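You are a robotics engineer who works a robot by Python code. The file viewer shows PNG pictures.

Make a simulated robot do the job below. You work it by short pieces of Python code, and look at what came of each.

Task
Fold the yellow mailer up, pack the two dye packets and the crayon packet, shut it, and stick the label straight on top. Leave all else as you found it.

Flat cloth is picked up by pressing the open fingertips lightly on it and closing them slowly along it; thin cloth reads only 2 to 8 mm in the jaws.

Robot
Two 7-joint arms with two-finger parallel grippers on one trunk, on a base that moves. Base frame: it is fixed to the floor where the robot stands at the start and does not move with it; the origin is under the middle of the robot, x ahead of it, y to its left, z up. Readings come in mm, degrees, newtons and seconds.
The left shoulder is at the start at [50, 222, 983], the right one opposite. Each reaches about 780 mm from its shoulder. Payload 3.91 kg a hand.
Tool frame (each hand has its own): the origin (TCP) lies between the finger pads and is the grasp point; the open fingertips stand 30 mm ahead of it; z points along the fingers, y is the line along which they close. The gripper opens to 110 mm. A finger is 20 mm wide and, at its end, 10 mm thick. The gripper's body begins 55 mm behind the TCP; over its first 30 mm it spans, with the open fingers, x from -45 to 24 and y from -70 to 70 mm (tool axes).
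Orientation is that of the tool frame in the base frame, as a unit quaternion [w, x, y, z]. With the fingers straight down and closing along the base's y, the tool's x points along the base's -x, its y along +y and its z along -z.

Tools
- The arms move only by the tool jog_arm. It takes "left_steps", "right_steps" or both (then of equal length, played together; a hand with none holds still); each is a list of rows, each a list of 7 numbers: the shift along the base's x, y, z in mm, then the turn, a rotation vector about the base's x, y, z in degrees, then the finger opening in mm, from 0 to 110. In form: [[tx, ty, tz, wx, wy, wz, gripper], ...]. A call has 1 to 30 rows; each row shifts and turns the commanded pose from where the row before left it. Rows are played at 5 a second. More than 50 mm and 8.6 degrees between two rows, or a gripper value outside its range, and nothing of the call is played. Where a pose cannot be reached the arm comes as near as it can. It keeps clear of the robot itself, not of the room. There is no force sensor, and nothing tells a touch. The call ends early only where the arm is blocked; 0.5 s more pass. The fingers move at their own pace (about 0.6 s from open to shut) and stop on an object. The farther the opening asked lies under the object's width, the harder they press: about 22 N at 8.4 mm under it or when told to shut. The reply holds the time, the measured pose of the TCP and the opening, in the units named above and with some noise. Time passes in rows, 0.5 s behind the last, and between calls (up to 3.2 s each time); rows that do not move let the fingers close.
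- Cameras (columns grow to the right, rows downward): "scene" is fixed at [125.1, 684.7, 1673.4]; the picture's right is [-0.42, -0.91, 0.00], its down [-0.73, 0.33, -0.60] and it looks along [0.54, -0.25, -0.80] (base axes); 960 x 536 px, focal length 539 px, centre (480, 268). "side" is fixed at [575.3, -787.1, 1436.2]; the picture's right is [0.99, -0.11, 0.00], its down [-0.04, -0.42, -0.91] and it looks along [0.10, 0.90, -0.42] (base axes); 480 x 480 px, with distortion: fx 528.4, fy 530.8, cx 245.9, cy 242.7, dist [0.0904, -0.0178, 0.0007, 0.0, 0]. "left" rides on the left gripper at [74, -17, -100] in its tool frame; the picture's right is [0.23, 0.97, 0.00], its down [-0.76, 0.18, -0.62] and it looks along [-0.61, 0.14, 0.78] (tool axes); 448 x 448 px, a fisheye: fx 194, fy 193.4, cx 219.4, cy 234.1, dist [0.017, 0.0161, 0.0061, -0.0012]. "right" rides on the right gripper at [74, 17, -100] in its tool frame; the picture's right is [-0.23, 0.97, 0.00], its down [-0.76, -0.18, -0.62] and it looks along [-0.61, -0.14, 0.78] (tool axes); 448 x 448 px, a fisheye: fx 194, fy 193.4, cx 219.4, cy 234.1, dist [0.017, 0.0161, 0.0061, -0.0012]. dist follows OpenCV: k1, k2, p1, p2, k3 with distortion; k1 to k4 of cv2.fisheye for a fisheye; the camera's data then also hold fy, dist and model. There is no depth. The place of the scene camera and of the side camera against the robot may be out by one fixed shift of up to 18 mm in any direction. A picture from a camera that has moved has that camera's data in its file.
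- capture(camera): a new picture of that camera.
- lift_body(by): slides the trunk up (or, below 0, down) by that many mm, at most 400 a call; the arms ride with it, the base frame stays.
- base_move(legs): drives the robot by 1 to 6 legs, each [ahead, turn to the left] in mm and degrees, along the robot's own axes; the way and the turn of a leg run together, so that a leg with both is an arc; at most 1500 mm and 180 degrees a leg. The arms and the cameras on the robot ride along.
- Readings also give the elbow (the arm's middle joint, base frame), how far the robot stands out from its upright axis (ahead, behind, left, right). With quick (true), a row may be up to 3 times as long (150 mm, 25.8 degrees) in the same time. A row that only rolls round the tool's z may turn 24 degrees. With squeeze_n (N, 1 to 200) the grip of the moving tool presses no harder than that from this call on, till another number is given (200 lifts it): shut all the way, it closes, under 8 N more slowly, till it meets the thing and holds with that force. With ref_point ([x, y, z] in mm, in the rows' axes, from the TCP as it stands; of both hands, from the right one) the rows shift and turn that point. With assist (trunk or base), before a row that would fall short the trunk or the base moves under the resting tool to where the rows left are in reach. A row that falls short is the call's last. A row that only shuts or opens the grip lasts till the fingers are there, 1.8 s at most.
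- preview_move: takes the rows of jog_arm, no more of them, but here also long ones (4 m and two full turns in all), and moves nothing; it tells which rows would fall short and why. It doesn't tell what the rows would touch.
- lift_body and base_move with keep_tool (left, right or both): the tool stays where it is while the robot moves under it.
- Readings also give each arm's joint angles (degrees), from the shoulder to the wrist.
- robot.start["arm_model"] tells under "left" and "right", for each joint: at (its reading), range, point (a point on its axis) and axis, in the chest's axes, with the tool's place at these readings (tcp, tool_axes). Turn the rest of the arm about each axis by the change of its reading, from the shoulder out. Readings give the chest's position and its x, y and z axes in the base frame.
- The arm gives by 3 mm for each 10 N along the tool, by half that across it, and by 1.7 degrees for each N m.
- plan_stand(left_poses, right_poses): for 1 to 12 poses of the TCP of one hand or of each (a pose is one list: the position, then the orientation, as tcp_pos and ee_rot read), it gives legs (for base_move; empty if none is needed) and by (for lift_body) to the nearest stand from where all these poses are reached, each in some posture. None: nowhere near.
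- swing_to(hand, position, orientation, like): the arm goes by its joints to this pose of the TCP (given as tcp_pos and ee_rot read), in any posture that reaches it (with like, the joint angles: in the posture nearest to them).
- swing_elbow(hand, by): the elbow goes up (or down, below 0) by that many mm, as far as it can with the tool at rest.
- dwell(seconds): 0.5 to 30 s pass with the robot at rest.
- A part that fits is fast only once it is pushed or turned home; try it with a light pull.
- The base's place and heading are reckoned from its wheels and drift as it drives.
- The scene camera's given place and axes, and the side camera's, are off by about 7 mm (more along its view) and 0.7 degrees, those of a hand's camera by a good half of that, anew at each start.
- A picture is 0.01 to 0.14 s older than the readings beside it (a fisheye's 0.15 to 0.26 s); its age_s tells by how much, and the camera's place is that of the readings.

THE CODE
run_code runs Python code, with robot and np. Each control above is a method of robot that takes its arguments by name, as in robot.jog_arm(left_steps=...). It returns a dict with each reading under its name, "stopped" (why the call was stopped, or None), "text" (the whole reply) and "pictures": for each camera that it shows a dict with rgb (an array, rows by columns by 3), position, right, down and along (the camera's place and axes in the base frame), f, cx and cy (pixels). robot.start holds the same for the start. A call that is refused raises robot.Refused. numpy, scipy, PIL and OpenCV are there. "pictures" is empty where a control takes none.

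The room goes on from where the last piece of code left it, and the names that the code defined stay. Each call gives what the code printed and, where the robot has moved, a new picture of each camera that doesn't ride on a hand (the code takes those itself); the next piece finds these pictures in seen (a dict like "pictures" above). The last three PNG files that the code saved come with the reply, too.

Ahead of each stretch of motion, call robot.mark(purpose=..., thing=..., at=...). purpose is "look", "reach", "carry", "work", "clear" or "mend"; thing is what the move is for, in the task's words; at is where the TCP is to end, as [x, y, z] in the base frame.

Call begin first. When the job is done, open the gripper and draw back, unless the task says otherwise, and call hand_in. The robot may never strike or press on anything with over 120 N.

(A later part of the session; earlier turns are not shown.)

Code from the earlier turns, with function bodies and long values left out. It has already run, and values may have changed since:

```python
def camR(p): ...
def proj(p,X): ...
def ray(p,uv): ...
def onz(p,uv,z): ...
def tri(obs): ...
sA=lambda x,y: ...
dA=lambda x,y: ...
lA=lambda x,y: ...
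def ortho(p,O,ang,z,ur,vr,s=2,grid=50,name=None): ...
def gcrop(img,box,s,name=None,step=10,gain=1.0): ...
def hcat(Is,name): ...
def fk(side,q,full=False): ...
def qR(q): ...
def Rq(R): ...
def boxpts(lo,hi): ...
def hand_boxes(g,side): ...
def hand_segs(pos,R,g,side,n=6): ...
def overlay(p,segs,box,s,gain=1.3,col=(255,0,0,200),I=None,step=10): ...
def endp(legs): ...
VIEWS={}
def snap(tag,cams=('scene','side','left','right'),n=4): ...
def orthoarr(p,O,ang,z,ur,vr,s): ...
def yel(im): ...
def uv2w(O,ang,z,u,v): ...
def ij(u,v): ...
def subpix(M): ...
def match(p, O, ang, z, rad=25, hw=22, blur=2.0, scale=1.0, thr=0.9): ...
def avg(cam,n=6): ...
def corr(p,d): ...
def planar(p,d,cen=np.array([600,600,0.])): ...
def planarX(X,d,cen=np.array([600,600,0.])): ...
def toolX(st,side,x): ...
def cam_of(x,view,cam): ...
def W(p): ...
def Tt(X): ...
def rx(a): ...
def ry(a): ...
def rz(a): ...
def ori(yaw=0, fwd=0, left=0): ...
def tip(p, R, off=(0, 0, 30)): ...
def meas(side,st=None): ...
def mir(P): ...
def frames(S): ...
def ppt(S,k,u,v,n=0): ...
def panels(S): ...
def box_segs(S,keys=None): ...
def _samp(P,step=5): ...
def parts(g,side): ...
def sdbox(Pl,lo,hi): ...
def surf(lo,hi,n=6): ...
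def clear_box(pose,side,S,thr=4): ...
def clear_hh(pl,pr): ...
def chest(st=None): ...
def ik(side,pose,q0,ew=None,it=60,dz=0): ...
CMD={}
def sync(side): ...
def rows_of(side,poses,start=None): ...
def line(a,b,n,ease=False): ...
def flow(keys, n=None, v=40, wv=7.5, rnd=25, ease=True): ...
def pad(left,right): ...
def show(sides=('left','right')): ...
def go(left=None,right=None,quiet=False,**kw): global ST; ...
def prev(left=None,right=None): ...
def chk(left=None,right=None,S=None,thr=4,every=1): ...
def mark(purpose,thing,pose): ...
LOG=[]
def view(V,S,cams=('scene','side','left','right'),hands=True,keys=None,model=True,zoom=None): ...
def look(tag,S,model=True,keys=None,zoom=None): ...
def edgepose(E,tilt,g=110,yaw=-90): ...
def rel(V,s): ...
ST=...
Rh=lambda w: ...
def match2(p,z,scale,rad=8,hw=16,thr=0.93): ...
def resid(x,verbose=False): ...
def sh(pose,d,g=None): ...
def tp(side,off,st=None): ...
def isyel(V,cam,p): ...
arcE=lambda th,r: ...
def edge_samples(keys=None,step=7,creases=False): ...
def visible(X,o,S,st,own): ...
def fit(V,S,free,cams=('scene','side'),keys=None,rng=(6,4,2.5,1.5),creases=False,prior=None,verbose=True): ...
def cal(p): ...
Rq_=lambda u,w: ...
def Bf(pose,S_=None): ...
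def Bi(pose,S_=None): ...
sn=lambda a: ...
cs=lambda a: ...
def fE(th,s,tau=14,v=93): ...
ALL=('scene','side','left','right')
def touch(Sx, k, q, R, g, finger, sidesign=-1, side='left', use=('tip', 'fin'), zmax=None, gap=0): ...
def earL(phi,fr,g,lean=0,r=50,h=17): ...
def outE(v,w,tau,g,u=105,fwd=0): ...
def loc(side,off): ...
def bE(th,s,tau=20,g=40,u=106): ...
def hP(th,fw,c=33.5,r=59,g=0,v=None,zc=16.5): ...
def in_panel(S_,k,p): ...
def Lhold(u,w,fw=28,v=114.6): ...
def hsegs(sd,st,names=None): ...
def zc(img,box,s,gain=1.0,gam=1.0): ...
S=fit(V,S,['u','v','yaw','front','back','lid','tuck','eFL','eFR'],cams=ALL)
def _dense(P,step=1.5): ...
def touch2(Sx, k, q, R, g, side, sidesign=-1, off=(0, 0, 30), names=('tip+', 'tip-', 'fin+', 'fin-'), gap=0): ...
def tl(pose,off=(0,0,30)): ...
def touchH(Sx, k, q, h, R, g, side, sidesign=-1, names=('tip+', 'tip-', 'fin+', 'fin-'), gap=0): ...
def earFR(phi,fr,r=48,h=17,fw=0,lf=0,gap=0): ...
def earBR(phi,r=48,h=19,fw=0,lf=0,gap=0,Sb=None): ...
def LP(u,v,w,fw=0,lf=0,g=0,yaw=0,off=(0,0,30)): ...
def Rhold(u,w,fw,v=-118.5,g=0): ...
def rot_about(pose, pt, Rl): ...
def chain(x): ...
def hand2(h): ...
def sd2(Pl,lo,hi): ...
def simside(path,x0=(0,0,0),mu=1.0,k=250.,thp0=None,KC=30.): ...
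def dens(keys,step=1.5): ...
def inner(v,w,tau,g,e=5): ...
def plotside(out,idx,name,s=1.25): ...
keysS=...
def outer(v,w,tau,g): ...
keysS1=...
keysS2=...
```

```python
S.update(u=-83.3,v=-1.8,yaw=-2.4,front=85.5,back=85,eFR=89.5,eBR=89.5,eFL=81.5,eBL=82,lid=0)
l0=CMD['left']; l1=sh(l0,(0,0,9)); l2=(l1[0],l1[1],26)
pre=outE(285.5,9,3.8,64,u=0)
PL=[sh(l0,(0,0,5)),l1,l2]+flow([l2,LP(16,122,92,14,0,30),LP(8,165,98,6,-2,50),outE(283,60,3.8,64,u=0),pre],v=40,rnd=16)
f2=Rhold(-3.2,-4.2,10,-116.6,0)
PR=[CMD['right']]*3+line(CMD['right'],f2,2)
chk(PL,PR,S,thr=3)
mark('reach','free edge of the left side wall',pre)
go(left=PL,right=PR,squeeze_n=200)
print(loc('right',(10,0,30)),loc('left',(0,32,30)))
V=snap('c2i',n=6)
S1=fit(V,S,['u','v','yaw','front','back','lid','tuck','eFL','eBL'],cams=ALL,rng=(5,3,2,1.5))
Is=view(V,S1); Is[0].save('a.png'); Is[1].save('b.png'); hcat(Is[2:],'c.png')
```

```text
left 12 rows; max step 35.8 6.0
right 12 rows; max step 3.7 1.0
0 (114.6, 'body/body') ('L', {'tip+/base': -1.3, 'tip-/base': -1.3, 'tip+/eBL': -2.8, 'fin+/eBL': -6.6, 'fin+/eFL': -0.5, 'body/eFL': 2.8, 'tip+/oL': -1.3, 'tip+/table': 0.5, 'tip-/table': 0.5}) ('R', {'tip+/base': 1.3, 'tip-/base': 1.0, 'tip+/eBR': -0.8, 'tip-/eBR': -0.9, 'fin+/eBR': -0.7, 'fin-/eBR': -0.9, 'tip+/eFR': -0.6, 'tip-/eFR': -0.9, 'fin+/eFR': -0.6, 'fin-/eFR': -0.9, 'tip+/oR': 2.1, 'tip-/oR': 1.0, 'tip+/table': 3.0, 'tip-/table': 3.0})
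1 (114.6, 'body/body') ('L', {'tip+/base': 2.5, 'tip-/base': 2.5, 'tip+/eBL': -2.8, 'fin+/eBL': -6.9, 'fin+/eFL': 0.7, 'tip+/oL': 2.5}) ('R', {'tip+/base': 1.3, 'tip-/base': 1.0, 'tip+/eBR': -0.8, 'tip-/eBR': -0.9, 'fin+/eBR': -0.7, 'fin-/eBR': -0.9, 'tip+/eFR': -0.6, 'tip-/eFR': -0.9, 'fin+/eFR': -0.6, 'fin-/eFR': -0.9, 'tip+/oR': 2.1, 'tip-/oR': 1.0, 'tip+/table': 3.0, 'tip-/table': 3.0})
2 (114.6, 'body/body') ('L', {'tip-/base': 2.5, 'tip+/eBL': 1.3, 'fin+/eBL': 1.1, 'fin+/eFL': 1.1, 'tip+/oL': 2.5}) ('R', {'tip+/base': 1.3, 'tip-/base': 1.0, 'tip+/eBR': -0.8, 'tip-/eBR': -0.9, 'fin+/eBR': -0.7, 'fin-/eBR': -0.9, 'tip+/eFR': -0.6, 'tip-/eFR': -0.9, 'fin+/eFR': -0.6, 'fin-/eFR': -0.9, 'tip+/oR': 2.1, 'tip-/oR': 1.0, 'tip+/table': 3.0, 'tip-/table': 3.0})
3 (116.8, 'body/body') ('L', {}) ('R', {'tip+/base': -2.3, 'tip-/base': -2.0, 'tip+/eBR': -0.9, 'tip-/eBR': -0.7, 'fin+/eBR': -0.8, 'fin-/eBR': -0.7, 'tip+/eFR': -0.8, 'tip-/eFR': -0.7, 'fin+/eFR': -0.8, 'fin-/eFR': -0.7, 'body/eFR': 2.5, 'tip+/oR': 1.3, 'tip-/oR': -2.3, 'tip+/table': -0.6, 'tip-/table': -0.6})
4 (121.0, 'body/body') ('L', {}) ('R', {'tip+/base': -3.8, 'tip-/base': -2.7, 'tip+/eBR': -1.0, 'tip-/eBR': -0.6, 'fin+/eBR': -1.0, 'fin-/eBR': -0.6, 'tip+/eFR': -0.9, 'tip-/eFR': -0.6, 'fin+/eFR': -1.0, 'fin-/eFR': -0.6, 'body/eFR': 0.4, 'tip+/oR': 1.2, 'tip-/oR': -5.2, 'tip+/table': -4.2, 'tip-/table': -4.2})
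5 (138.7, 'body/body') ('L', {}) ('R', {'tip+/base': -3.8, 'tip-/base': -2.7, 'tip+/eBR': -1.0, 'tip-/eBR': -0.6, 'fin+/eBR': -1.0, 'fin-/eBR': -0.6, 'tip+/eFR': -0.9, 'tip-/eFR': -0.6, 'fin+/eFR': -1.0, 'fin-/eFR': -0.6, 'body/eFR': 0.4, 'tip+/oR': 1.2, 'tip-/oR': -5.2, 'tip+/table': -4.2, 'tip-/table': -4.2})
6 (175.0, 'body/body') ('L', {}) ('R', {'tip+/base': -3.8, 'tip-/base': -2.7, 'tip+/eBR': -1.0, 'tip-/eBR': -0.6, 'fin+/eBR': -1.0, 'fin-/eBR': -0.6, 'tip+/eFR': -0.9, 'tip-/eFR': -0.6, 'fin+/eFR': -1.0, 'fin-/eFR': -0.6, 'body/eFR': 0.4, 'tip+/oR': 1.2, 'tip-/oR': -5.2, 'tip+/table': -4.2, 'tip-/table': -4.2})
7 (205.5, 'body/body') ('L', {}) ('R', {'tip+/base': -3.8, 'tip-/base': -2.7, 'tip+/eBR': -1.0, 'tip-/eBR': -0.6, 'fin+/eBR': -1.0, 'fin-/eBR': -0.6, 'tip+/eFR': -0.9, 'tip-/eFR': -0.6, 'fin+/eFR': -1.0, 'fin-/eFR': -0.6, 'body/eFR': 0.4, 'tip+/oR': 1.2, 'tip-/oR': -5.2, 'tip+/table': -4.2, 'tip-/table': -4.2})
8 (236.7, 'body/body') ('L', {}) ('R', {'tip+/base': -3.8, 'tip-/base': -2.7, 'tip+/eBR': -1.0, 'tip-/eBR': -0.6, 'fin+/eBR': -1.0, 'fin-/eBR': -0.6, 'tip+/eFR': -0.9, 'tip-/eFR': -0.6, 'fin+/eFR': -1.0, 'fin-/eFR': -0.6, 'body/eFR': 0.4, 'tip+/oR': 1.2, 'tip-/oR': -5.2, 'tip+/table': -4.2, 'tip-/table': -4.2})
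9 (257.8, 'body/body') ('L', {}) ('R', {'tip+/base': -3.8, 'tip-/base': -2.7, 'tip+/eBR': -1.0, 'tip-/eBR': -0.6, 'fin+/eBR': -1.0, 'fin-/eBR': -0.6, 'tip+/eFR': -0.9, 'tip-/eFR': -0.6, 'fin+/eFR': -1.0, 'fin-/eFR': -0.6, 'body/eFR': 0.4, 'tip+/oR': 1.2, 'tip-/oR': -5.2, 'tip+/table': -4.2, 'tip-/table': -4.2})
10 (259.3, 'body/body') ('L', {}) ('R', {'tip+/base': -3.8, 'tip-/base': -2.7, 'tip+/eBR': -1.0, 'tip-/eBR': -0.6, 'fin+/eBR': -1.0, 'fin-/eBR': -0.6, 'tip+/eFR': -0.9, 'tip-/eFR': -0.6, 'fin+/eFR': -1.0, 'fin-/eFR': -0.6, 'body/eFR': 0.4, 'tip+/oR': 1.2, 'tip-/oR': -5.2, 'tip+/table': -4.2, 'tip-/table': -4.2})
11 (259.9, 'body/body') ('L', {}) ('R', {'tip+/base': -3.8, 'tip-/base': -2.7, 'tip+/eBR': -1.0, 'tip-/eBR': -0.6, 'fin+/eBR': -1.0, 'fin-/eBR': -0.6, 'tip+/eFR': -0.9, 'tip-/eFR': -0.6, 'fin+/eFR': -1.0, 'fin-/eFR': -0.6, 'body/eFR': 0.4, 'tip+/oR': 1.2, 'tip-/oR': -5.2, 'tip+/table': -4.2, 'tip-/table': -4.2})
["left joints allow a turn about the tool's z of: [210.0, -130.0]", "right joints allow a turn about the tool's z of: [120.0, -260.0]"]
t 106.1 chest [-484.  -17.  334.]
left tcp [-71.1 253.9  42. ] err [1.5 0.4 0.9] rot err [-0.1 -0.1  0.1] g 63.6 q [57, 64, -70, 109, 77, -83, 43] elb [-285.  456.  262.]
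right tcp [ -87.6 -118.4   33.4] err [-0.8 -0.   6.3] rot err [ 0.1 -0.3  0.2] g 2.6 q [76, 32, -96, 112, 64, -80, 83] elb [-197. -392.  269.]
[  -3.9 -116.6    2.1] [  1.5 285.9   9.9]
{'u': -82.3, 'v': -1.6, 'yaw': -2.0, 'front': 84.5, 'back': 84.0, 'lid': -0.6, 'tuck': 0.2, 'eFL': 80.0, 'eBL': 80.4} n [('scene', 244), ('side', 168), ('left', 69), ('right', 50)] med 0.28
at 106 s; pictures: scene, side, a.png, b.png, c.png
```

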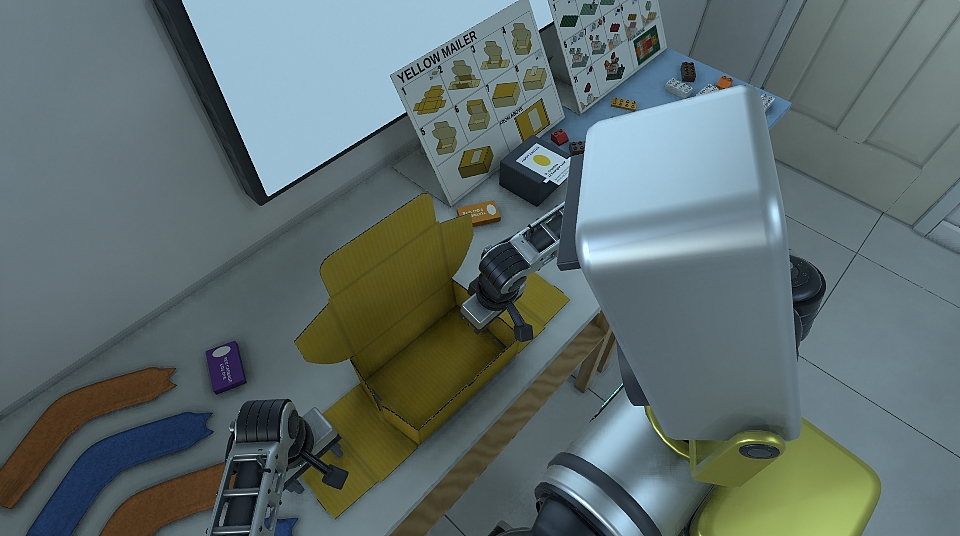

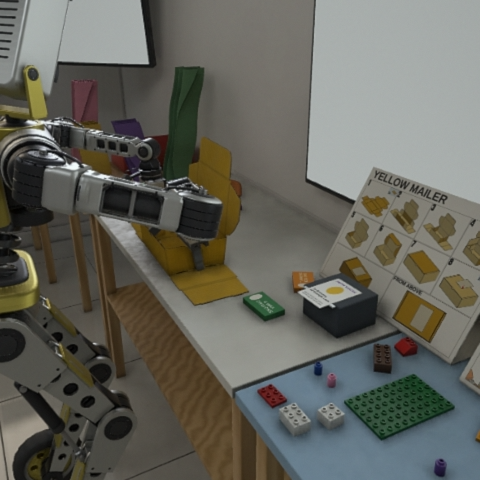

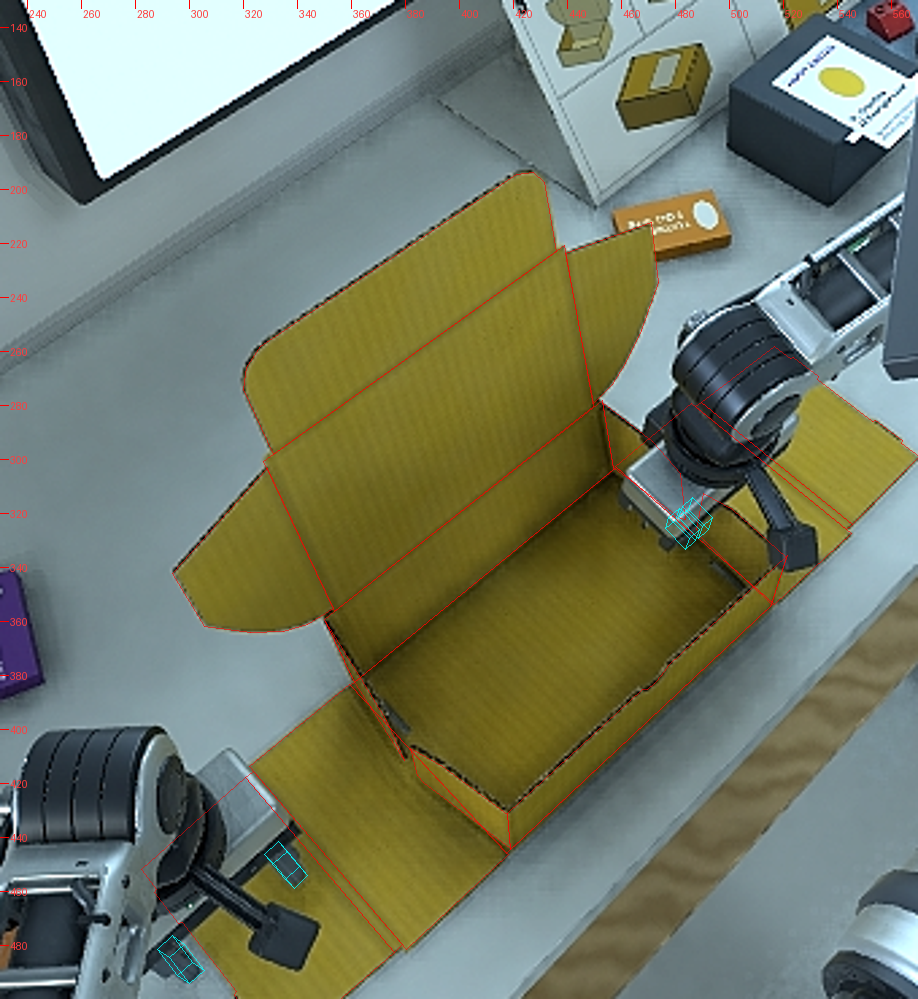

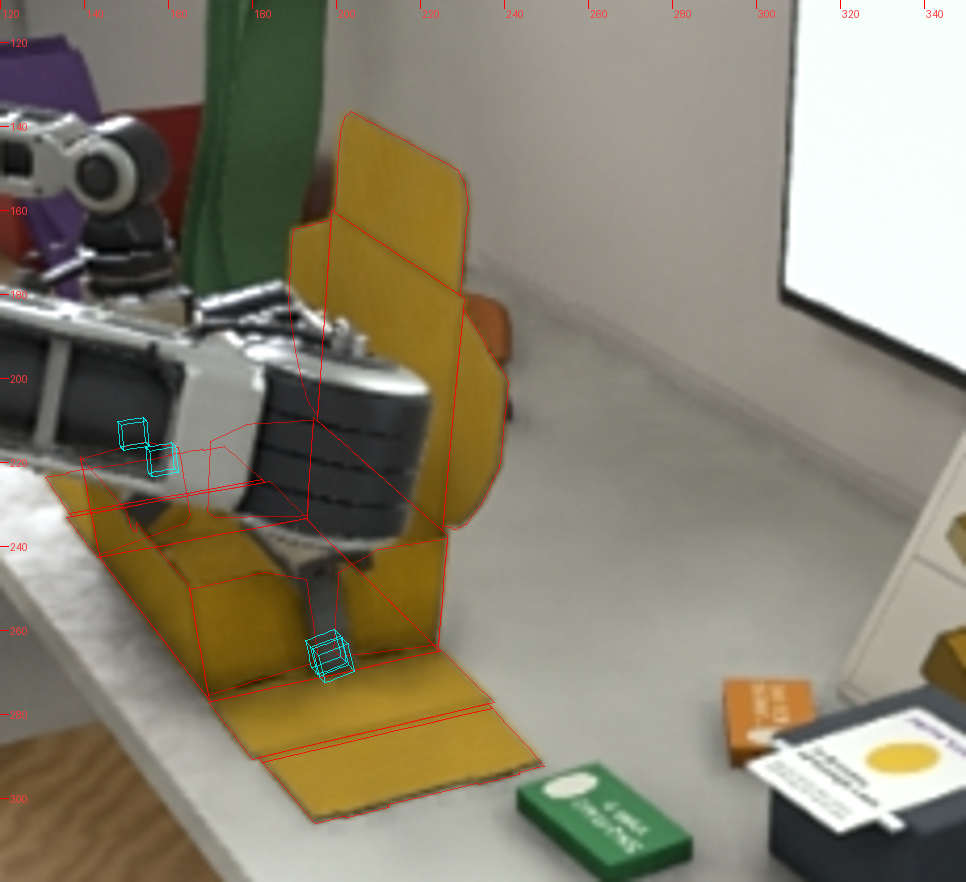

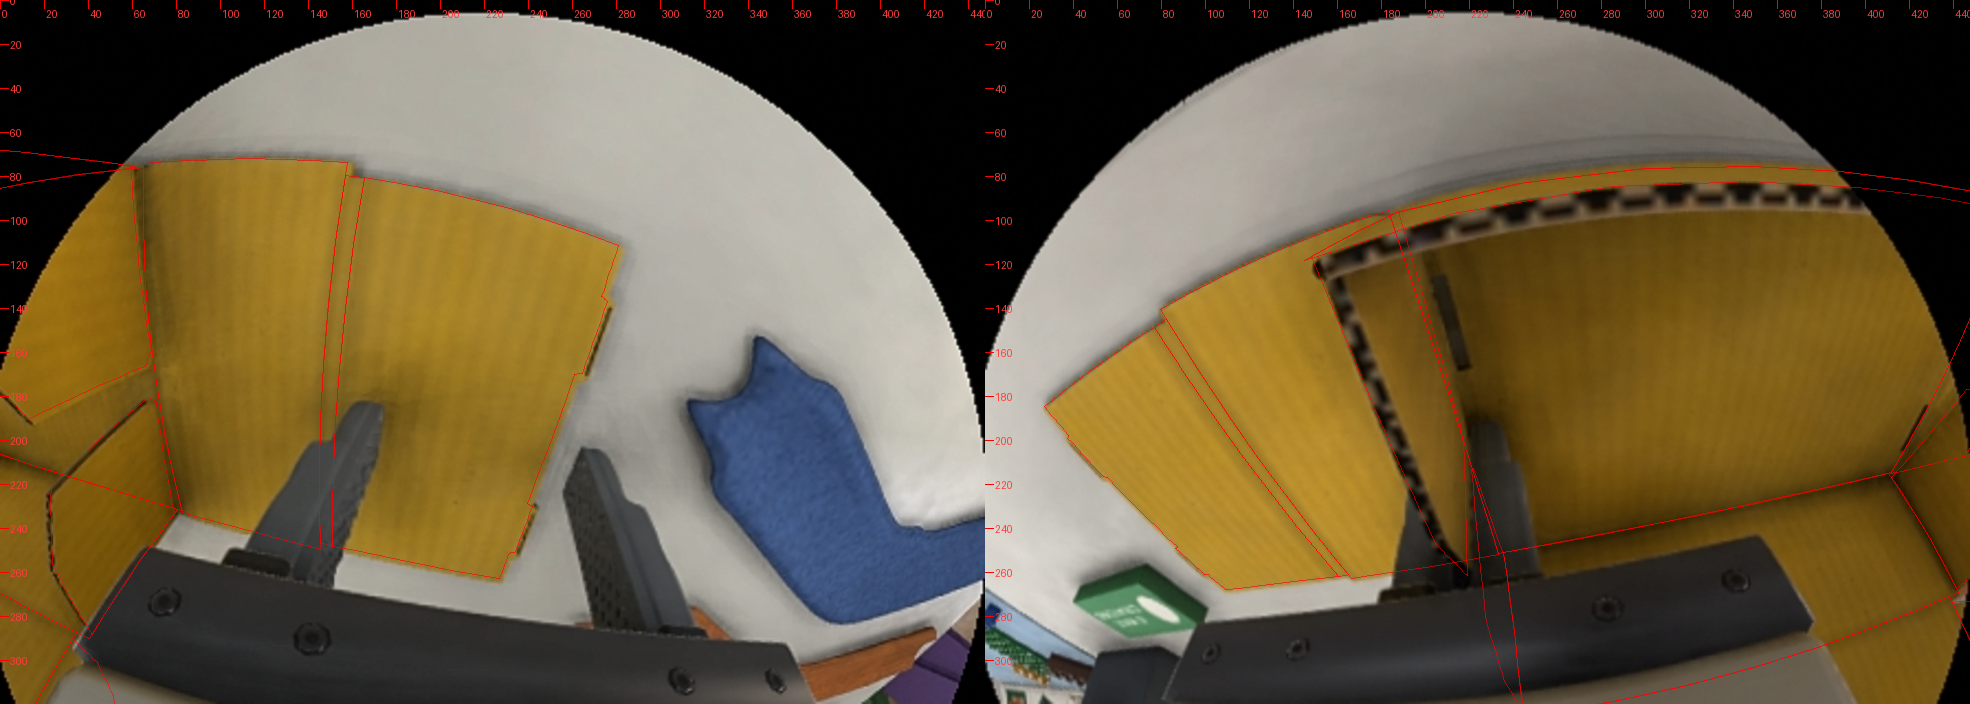

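```python
S.update(u=-82.6,v=-1.4,yaw=-2.1,front=85,back=84,eFL=80.5,eBL=80.5)
c0=outE(283.6,-0.1,3.8,64,u=0)
def eA(th,u=0): 
    p=outE(199.5+3.2+80.9*cs(th)+1.35*sn(th),-0.1+80.9*sn(th),3.8,64,u=u); return (p[0],p[1],0)
arc=[eA(t) for t in (2,5,10,17,25,34,44,54,64,73,80)]
mark('work','lift the free edge of the left side wall',arc[-1])
go(left=line(CMD['left'],c0,2)+[(c0[0],c0[1],0)],squeeze_n=3.6)
g=ST['left_gripper_width']; print(loc('left',(0,g/2,30)),g)
```

```text
["left joints allow a turn about the tool's z of: [210.0, -130.0]"]
t 112.0 chest [-484.  -15.  334.]
left tcp [-74.  255.9  32.2] err [-0.7  3.9  0.2] rot err [ 0.2 -0.2  0.2] g 47.4 q [58, 64, -72, 109, 76, -81, 43] elb [-283.  459.  257.]
right tcp [ -87.4 -118.5   33.4] err [-0.6 -0.1  6.3] rot err [ 0.1 -0.3  0.2] g 2.6 q [76, 32, -96, 112, 64, -80, 83] elb [-194. -395.  267.]
[ -0.8 279.2   0.8] 47.4
at 112 s; pictures: scene, side
```

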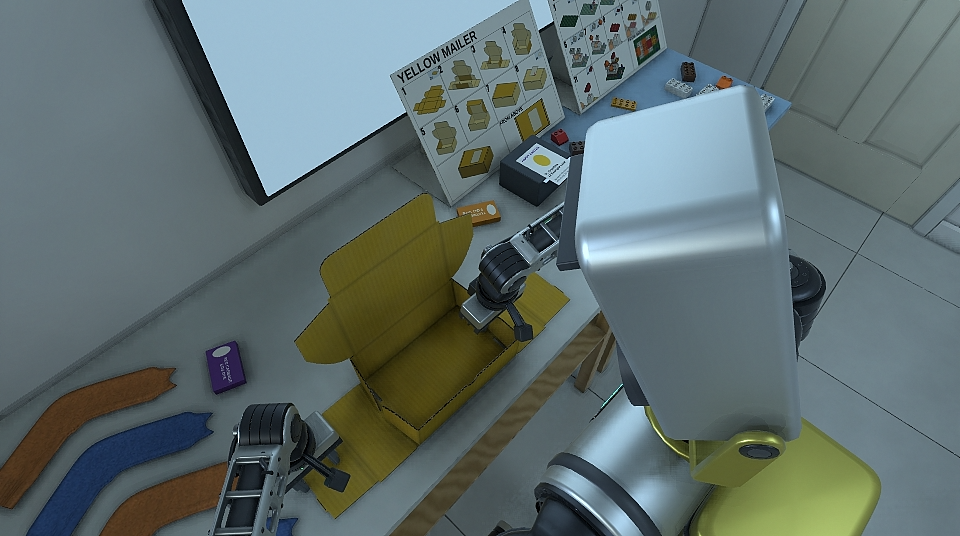

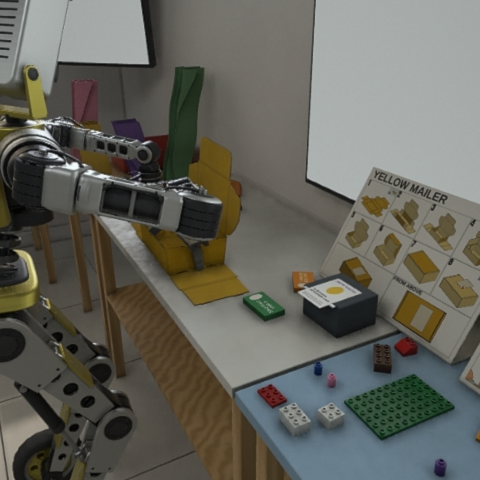

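```python
go(left=arc,squeeze_n=3.6)
g=ST['left_gripper_width']; print(loc('left',(0,g/2,30)),g)
V=snap('c2j',n=4)
S1=fit(V,dict(S,oL=0,bL=40,iL=40),['u','v','yaw','oL','bL','iL'],cams=ALL,rng=(5,3,2,1.5))
Is=view(V,S1); Is[0].save('a.png'); hcat(Is[2:],'c.png')
```

```text
["left joints allow a turn about the tool's z of: [220.0, -110.0]"]
t 116.7 chest [-484.  -16.  334.]
left tcp [-74.5 187.5 111.7] err [1.2 0.8 0.1] rot err [ 0.  -0.2  0.3] g 22.1 q [66, 56, -68, 115, 81, -94, 56] elb [-240.  431.  268.]
right tcp [ -87.2 -118.9   33.4] err [-0.5 -0.5  6.3] rot err [ 0.1 -0.3  0.2] g 2.6 q [76, 32, -96, 112, 64, -80, 83] elb [-194. -395.  267.]
[  1.2 198.1  81. ] 22.1
{'u': -83.2, 'v': -1.3, 'yaw': -1.6, 'oL': 0.3, 'bL': -7.9, 'iL': 90.6} n [('scene', 154), ('side', 164), ('left', 75), ('right', 51)] med 0.36
at 117 s; pictures: scene, side, a.png, c.png
```

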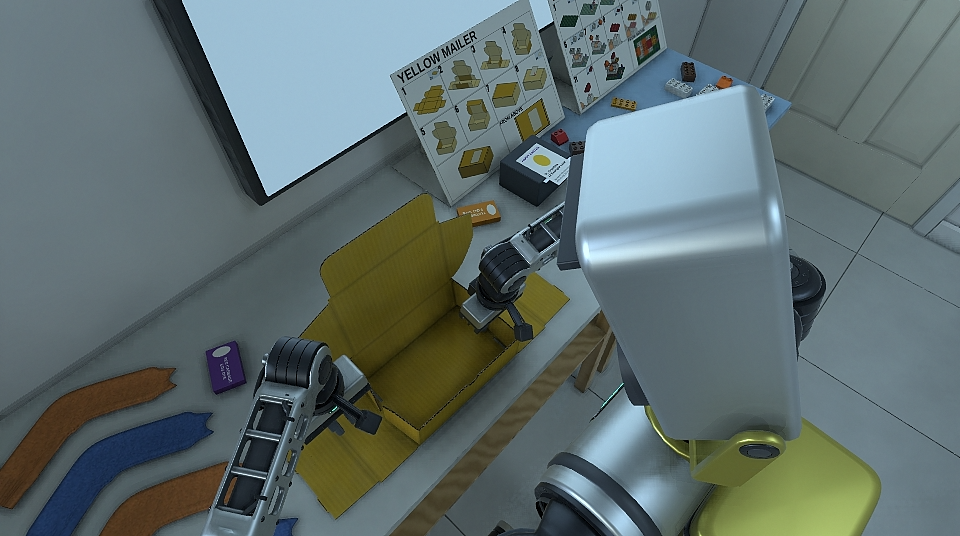

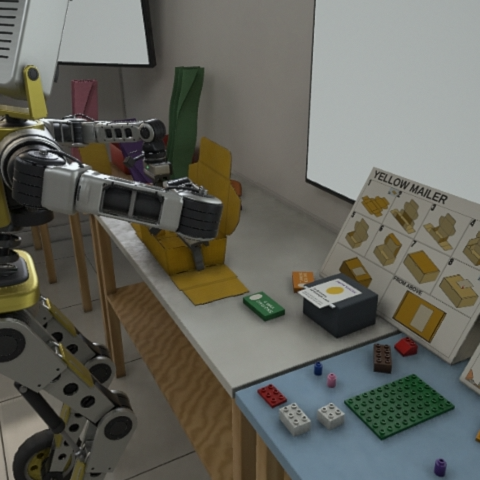

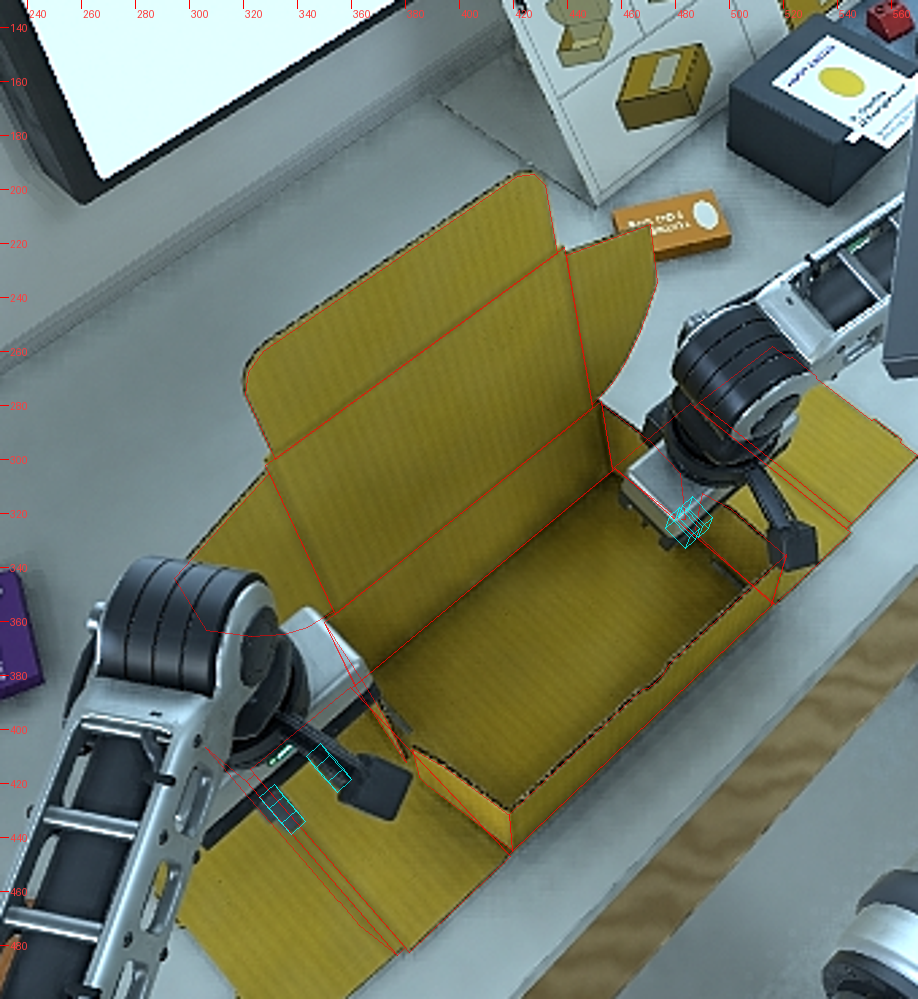

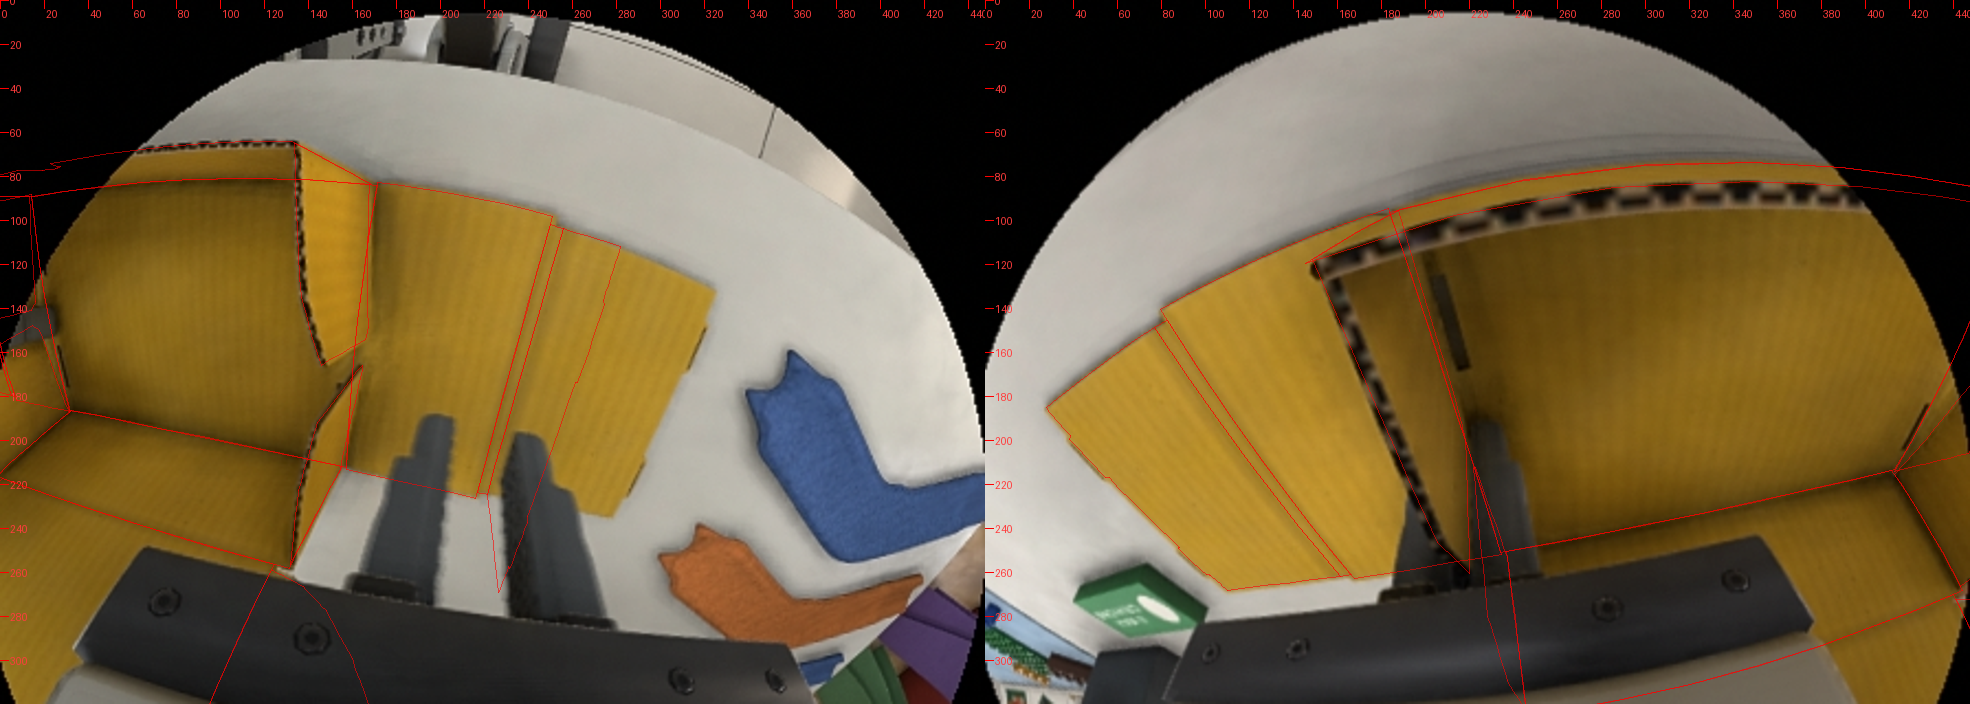

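```python
V=snap('c2k',n=6); print(robot.dwell.__doc__ if False else '')
for b in (0,3,6):
    S1=fit(V,dict(S,oL=0,bL=0,iL=b),['u','v','yaw','oL','iL'],cams=ALL,rng=(4,2.5,1.5))
V0=VIEWS['c2i']
S0_=fit(V0,dict(S,oL=0,bL=0,iL=0),['u','v','yaw','oL','iL'],cams=ALL,rng=(4,2.5,1.5))
a=zc(V['left']['rgb'],(200,80,360,260),5,1.3,0.9); b=zc(V0['left']['rgb'],(200,90,330,280),5,1.3,0.9)
hcat([a,b],'a.png')
hcat([zc(V['scene']['rgb'],(280,430,420,530),6,1.4,0.9),zc(V0['scene']['rgb'],(280,430,420,530),6,1.4,0.9)],'b.png')
```

```text
{'u': -83.1, 'v': -1.4, 'yaw': -1.6, 'oL': 0.6, 'iL': 2.7} n [('scene', 164), ('side', 163), ('left', 88), ('right', 51)] med 0.32
{'u': -83.1, 'v': -1.4, 'yaw': -1.6, 'oL': 0.7, 'iL': 2.2} n [('scene', 164), ('side', 163), ('left', 86), ('right', 51)] med 0.3
{'u': -83.1, 'v': -1.4, 'yaw': -1.6, 'oL': 0.7, 'iL': 2.3} n [('scene', 164), ('side', 163), ('left', 86), ('right', 51)] med 0.3
{'u': -82.1, 'v': -1.4, 'yaw': -2.0, 'oL': 0.2, 'iL': 5.8} n [('scene', 211), ('side', 169), ('left', 74), ('right', 45)] med 0.3
at 118 s; pictures: a.png, b.png
```

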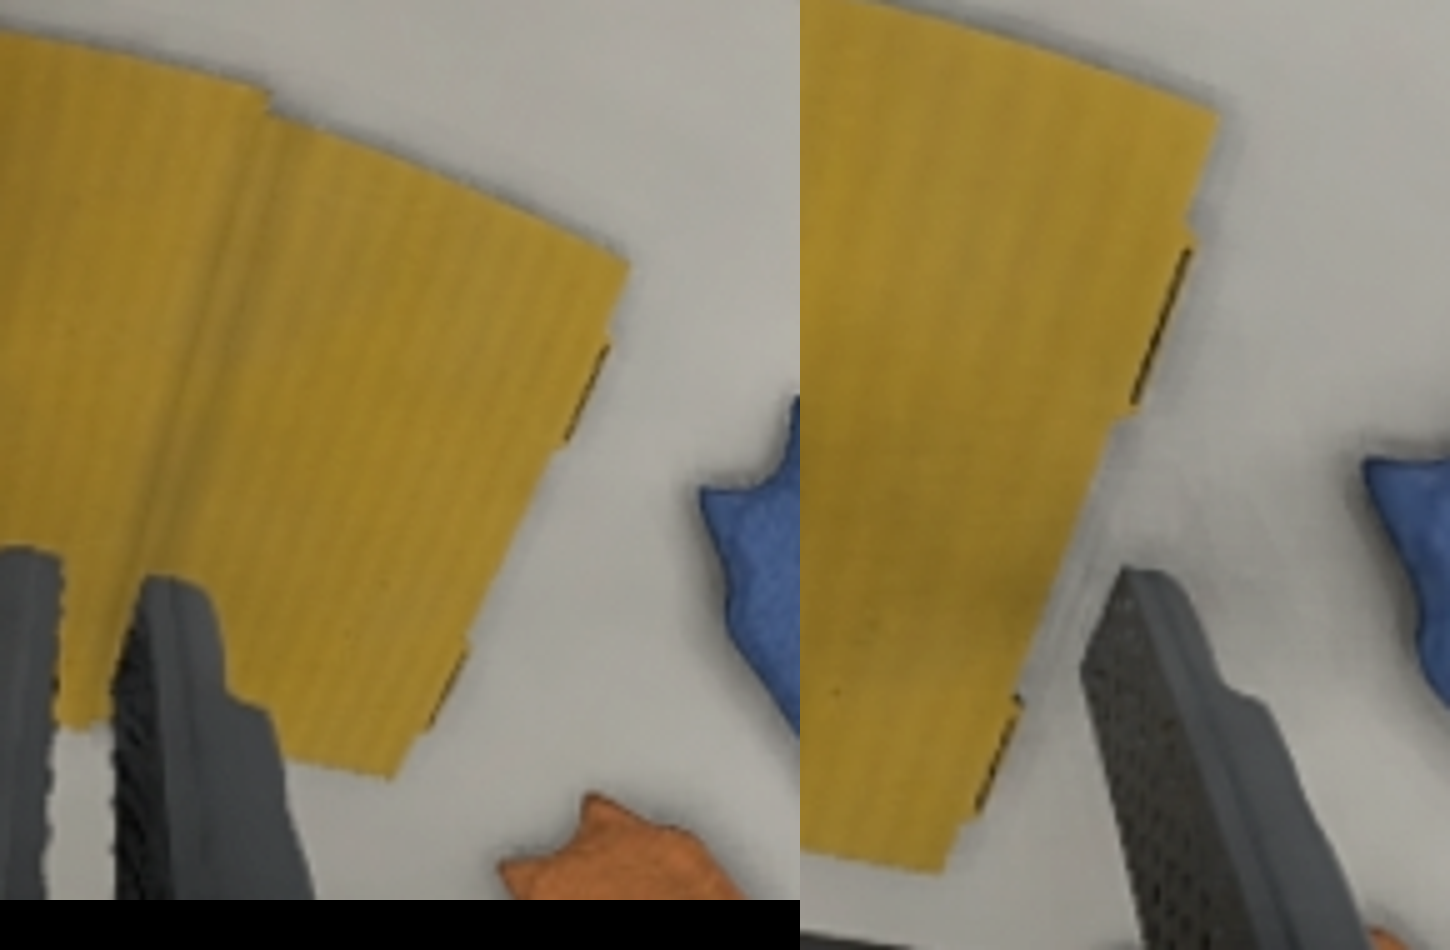

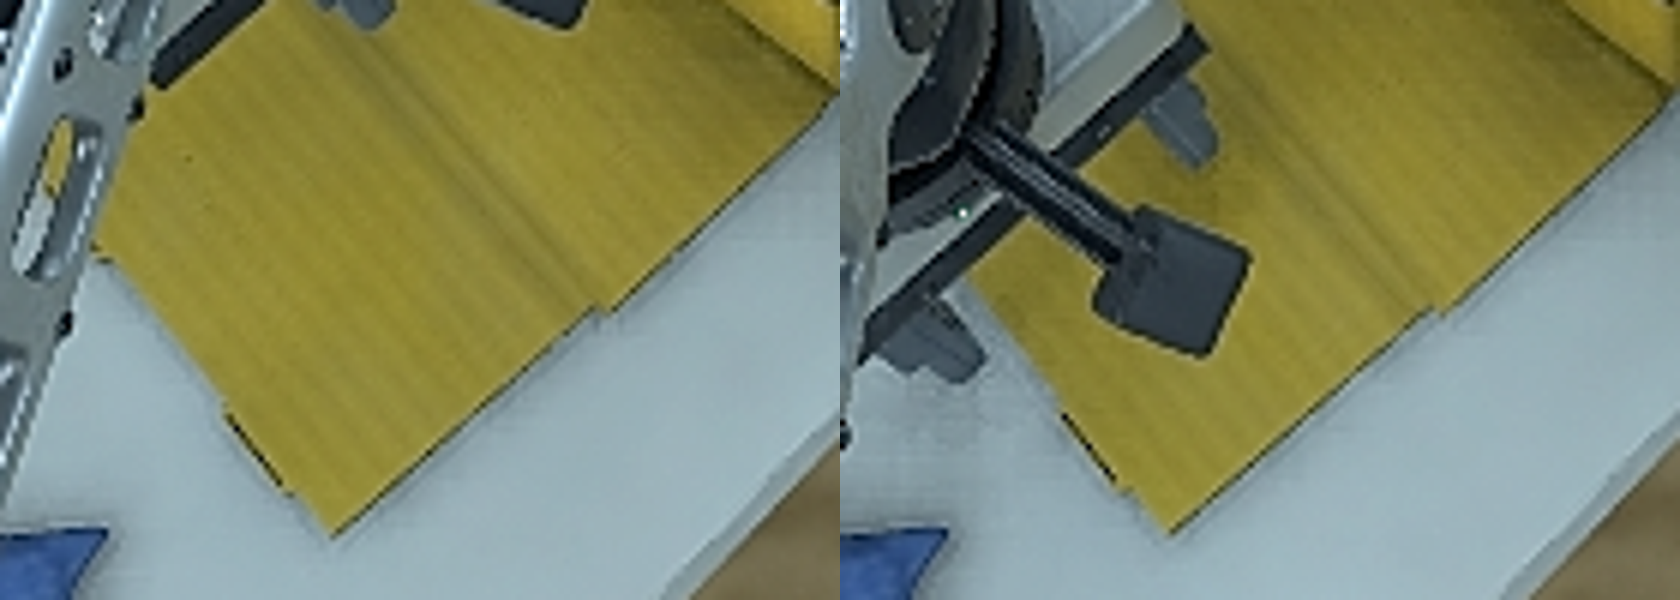

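```python
def rolled(h,a):
    # hand state seen from a box that is rolled by a (left side up) about the right crease
    c=np.array([h[0]+118.5,h[1]]); r=np.radians(-a); c=np.array([c[0]*np.cos(r)-c[1]*np.sin(r),c[0]*np.sin(r)+c[1]*np.cos(r)])
    return (c[0]-118.5,c[1],h[2]+a,h[3])
def testS(keys,cases,plot=None):
    for mu,dv,x0 in cases:
        kk=[(k[0]+dv,)+tuple(k[1:]) for k in keys]
        out=simside(dens(kk,1.5),x0=x0,mu=mu)
        print(mu,dv,'maxN',max(max([n[2] for n in o[2]]+[0]) for o in out[:-8]),[tuple(out[i][1].round(0).astype(int).tolist()) for i in np.linspace(20,len(out)-1,12).astype(int)])
        if plot==(mu,dv): plotside(out,np.linspace(8,len(out)-1,16).astype(int),'a.png')
kA=[rolled(inner(275,10,30,0),6.5),rolled(inner(268,10,30,0),6.5),inner(262,12,30,0),inner(245,42,30,0),inner(220,70,30,0),inner(188,90,29,15),inner(152,101,28,50),inner(118,108,27,76)]
kB=[inner(90,108,26,76),outer(120.3,72,26,54),outer(120.3,58,24,50),outer(120.3,42,19,46),outer(120.3,24,10,34),outer(120.5,10,1,20)]
testS(kA+kB,[(m,d,(0,1,1.5)) for m in (0.5,1.0,1.6) for d in (-2.5,0,2.5)],(1.6,0))
```

```text
0.5 -2.5 maxN 54.3 [(6, 5, 5), (12, 9, 9), (20, 11, 11), (28, 14, 13), (39, 16, 16), (62, 14, 12), (85, 16, 14), (90, 30, 22), (90, 40, 32), (90, 55, 49), (90, 76, 65), (90, 88, 81)]
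0.5 0 maxN 10.1 [(6, 4, 5), (11, 9, 9), (19, 11, 11), (27, 14, 14), (38, 16, 15), (60, 15, 14), (84, 17, 14), (90, 29, 21), (90, 41, 31), (90, 58, 47), (89, 77, 66), (89, 89, 82)]
0.5 2.5 maxN 6.7 [(5, 4, 4), (11, 8, 8), (18, 11, 11), (26, 14, 13), (37, 16, 15), (58, 17, 15), (81, 19, 15), (90, 28, 20), (90, 39, 31), (87, 59, 49), (84, 77, 68), (87, 90, 83)]
1.0 -2.5 maxN 54.1 [(5, 5, 6), (12, 9, 9), (19, 12, 12), (26, 15, 15), (36, 19, 18), (48, 35, 29), (62, 42, 37), (79, 39, 33), (90, 40, 33), (90, 56, 48), (90, 79, 62), (90, 91, 78)]
1.0 0 maxN 7.5 [(4, 5, 6), (11, 9, 9), (18, 13, 12), (25, 16, 16), (34, 21, 19), (45, 36, 31), (59, 44, 38), (76, 41, 35), (90, 40, 32), (90, 57, 48), (89, 80, 63), (89, 92, 79)]
1.0 2.5 maxN 4.7 [(4, 5, 5), (10, 9, 9), (16, 13, 13), (23, 16, 16), (33, 21, 19), (44, 36, 30), (57, 44, 38), (74, 41, 36), (90, 39, 32), (88, 59, 48), (87, 81, 63), (87, 93, 80)]
1.6 -2.5 maxN 54.1 [(4, 7, 7), (11, 9, 9), (19, 13, 12), (26, 16, 16), (34, 22, 19), (44, 39, 33), (58, 45, 39), (75, 41, 36), (90, 40, 33), (91, 56, 48), (90, 80, 61), (90, 93, 76)]
1.6 0 maxN 7.4 [(3, 7, 7), (11, 9, 9), (17, 13, 13), (24, 17, 16), (32, 23, 20), (42, 39, 34), (55, 46, 41), (72, 43, 38), (89, 40, 34), (89, 57, 49), (90, 83, 60), (89, 93, 78)]
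1.6 2.5 maxN 4.5 [(2, 6, 7), (10, 9, 9), (16, 14, 14), (22, 18, 18), (29, 25, 22), (39, 40, 35), (52, 47, 42), (68, 45, 39), (85, 42, 36), (88, 59, 48), (90, 84, 62), (87, 94, 79)]
at 118 s; pictures: a.png
```

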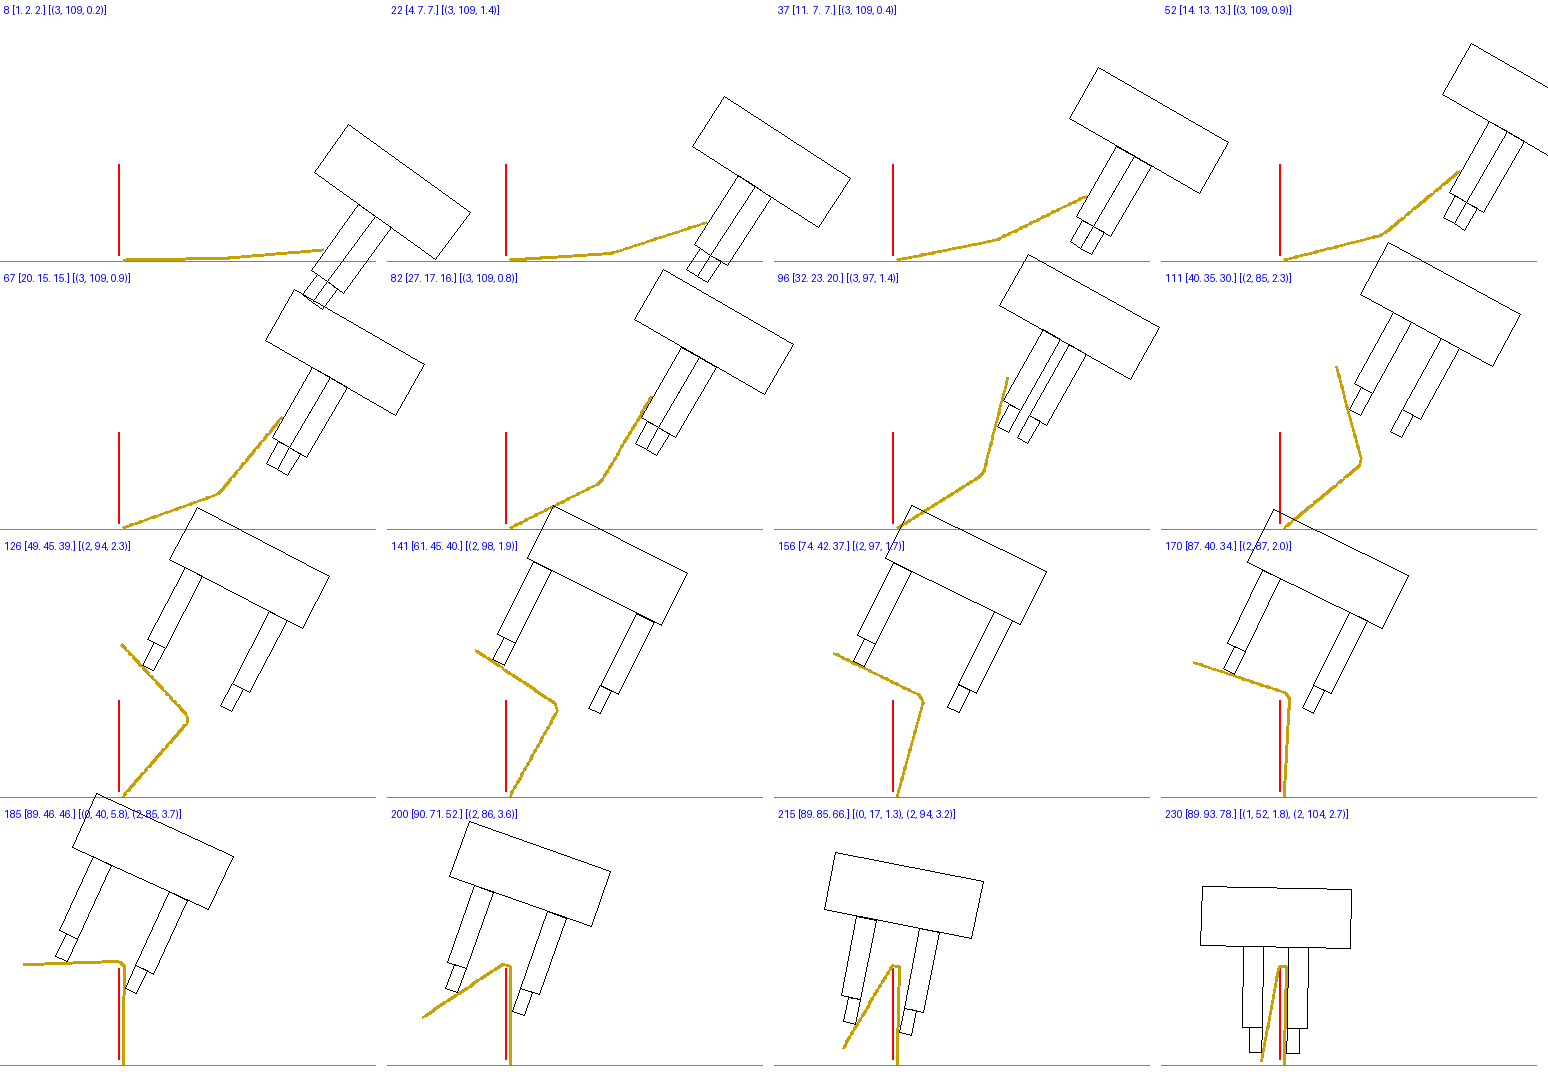

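```python
S.update(u=-82.8,v=-1.4,yaw=-1.8,oL=0,bL=1,iL=1.5)
def H2(h,side='left',u=0,fw=0):
    # pose from the 2D hand state
    s=1 if side=='left' else -1
    return LP(u,s*h[0],h[1],fw,-s*h[2],h[3])
kA=[rolled(inner(275,10,30,0),6.5),rolled(inner(268,10,30,0),6.5),inner(262,12,30,0),inner(246,39,30,0),inner(221,63,30,0),inner(190,79,29,15),inner(154,94,28,50),inner(118,106,27,76)]
testS(kA+kB,[(m,d,(0,1,1.5)) for m in (0.5,1.0,1.6) for d in (0,2.5)])
R0=CMD['right']; Ract=sh(R0,(0,0,6.4))
def Rroll(a,press): return sh(rot_about(Ract,(0,-118.5,0),rx(a)),(0,0,-press))
l0=CMD['left']
PL=flow([l0,H2(inner(250,84,16,0)),H2(inner(292,55,28,0)),H2(inner(290,16,30,0)),H2(inner(277,10,30,0))],v=30,rnd=14,wv=6)
n=len(PL); PR=[Rroll(6.5*t,6.4-3.4*min(1,3*t)) for t in np.clip((np.arange(1,n+1)-2)/(n-3),0,1)]
print(n,[tl(p).tolist() for p in PL]); prev(PL,PR)
mark('mend','tip the mailer so the left fingers get under its left side wall',PL[-1])
go(left=PL,right=PR,squeeze_n=200)
V=snap('c2l',n=4)
Is=view(V,S,model=False); Is[1].save('a.png'); hcat(Is[2:],'c.png')
```

```text
0.5 0 maxN 10.2 [(6, 4, 5), (11, 8, 8), (18, 12, 12), (26, 14, 14), (40, 15, 14), (68, 10, 8), (87, 13, 11), (90, 29, 22), (90, 40, 32), (90, 59, 48), (88, 76, 68), (89, 89, 82)]
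0.5 2.5 maxN 6.7 [(5, 4, 4), (10, 8, 8), (17, 12, 11), (26, 14, 14), (40, 14, 13), (66, 11, 9), (86, 12, 10), (90, 29, 20), (90, 41, 31), (87, 60, 49), (84, 77, 69), (87, 90, 83)]
1.0 0 maxN 7.5 [(4, 5, 6), (11, 8, 8), (16, 13, 13), (23, 17, 17), (35, 23, 19), (49, 41, 34), (65, 41, 35), (83, 36, 29), (90, 40, 32), (90, 59, 48), (89, 79, 66), (89, 92, 79)]
1.0 2.5 maxN 4.9 [(4, 5, 5), (10, 8, 8), (15, 14, 14), (23, 17, 17), (34, 22, 19), (47, 40, 33), (63, 42, 35), (81, 36, 30), (90, 40, 31), (88, 61, 49), (86, 82, 64), (87, 93, 80)]
1.6 0 maxN 7.1 [(3, 7, 7), (11, 8, 8), (16, 14, 14), (20, 21, 19), (26, 34, 29), (37, 47, 42), (53, 48, 43), (71, 44, 38), (88, 41, 35), (90, 59, 49), (89, 82, 63), (89, 93, 78)]
1.6 2.5 maxN 7.1 [(2, 6, 7), (10, 8, 8), (14, 14, 14), (18, 22, 20), (23, 35, 30), (35, 48, 43), (50, 48, 44), (68, 45, 40), (84, 43, 37), (87, 60, 49), (89, 84, 63), (87, 94, 79)]
8 [[0.9, 201.7, 81.8], [0.5, 227.6, 82.1], [0.1, 252.8, 81.0], [-0.0, 273.1, 69.2], [0.0, 291.5, 54.7], [0.0, 295.2, 30.3], [-0.0, 289.6, 12.2], [0.0, 281.3, 7.5]]
every row is in reach
["left joints allow a turn about the tool's z of: [180.0, -160.0]", "right joints allow a turn about the tool's z of: [140.0, -260.0]"]
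t 119.7 chest [-483.  -16.  332.]
left tcp [-71.1 296.2  34. ] err [2.4 1.4 0.5] rot err [ 0.  -0.1  0.2] g 0.0 q [49, 74, -66, 96, 108, -67, 12] elb [-333.  480.  276.]
right tcp [ -87.  -121.5   33.8] err [-0.1  0.7  3.4] rot err [-0.4 -0.4  0. ] g 2.6 q [74, 37, -95, 114, 64, -75, 81] elb [-208. -413.  263.]
at 120 s; pictures: scene, side, a.png, c.png
```

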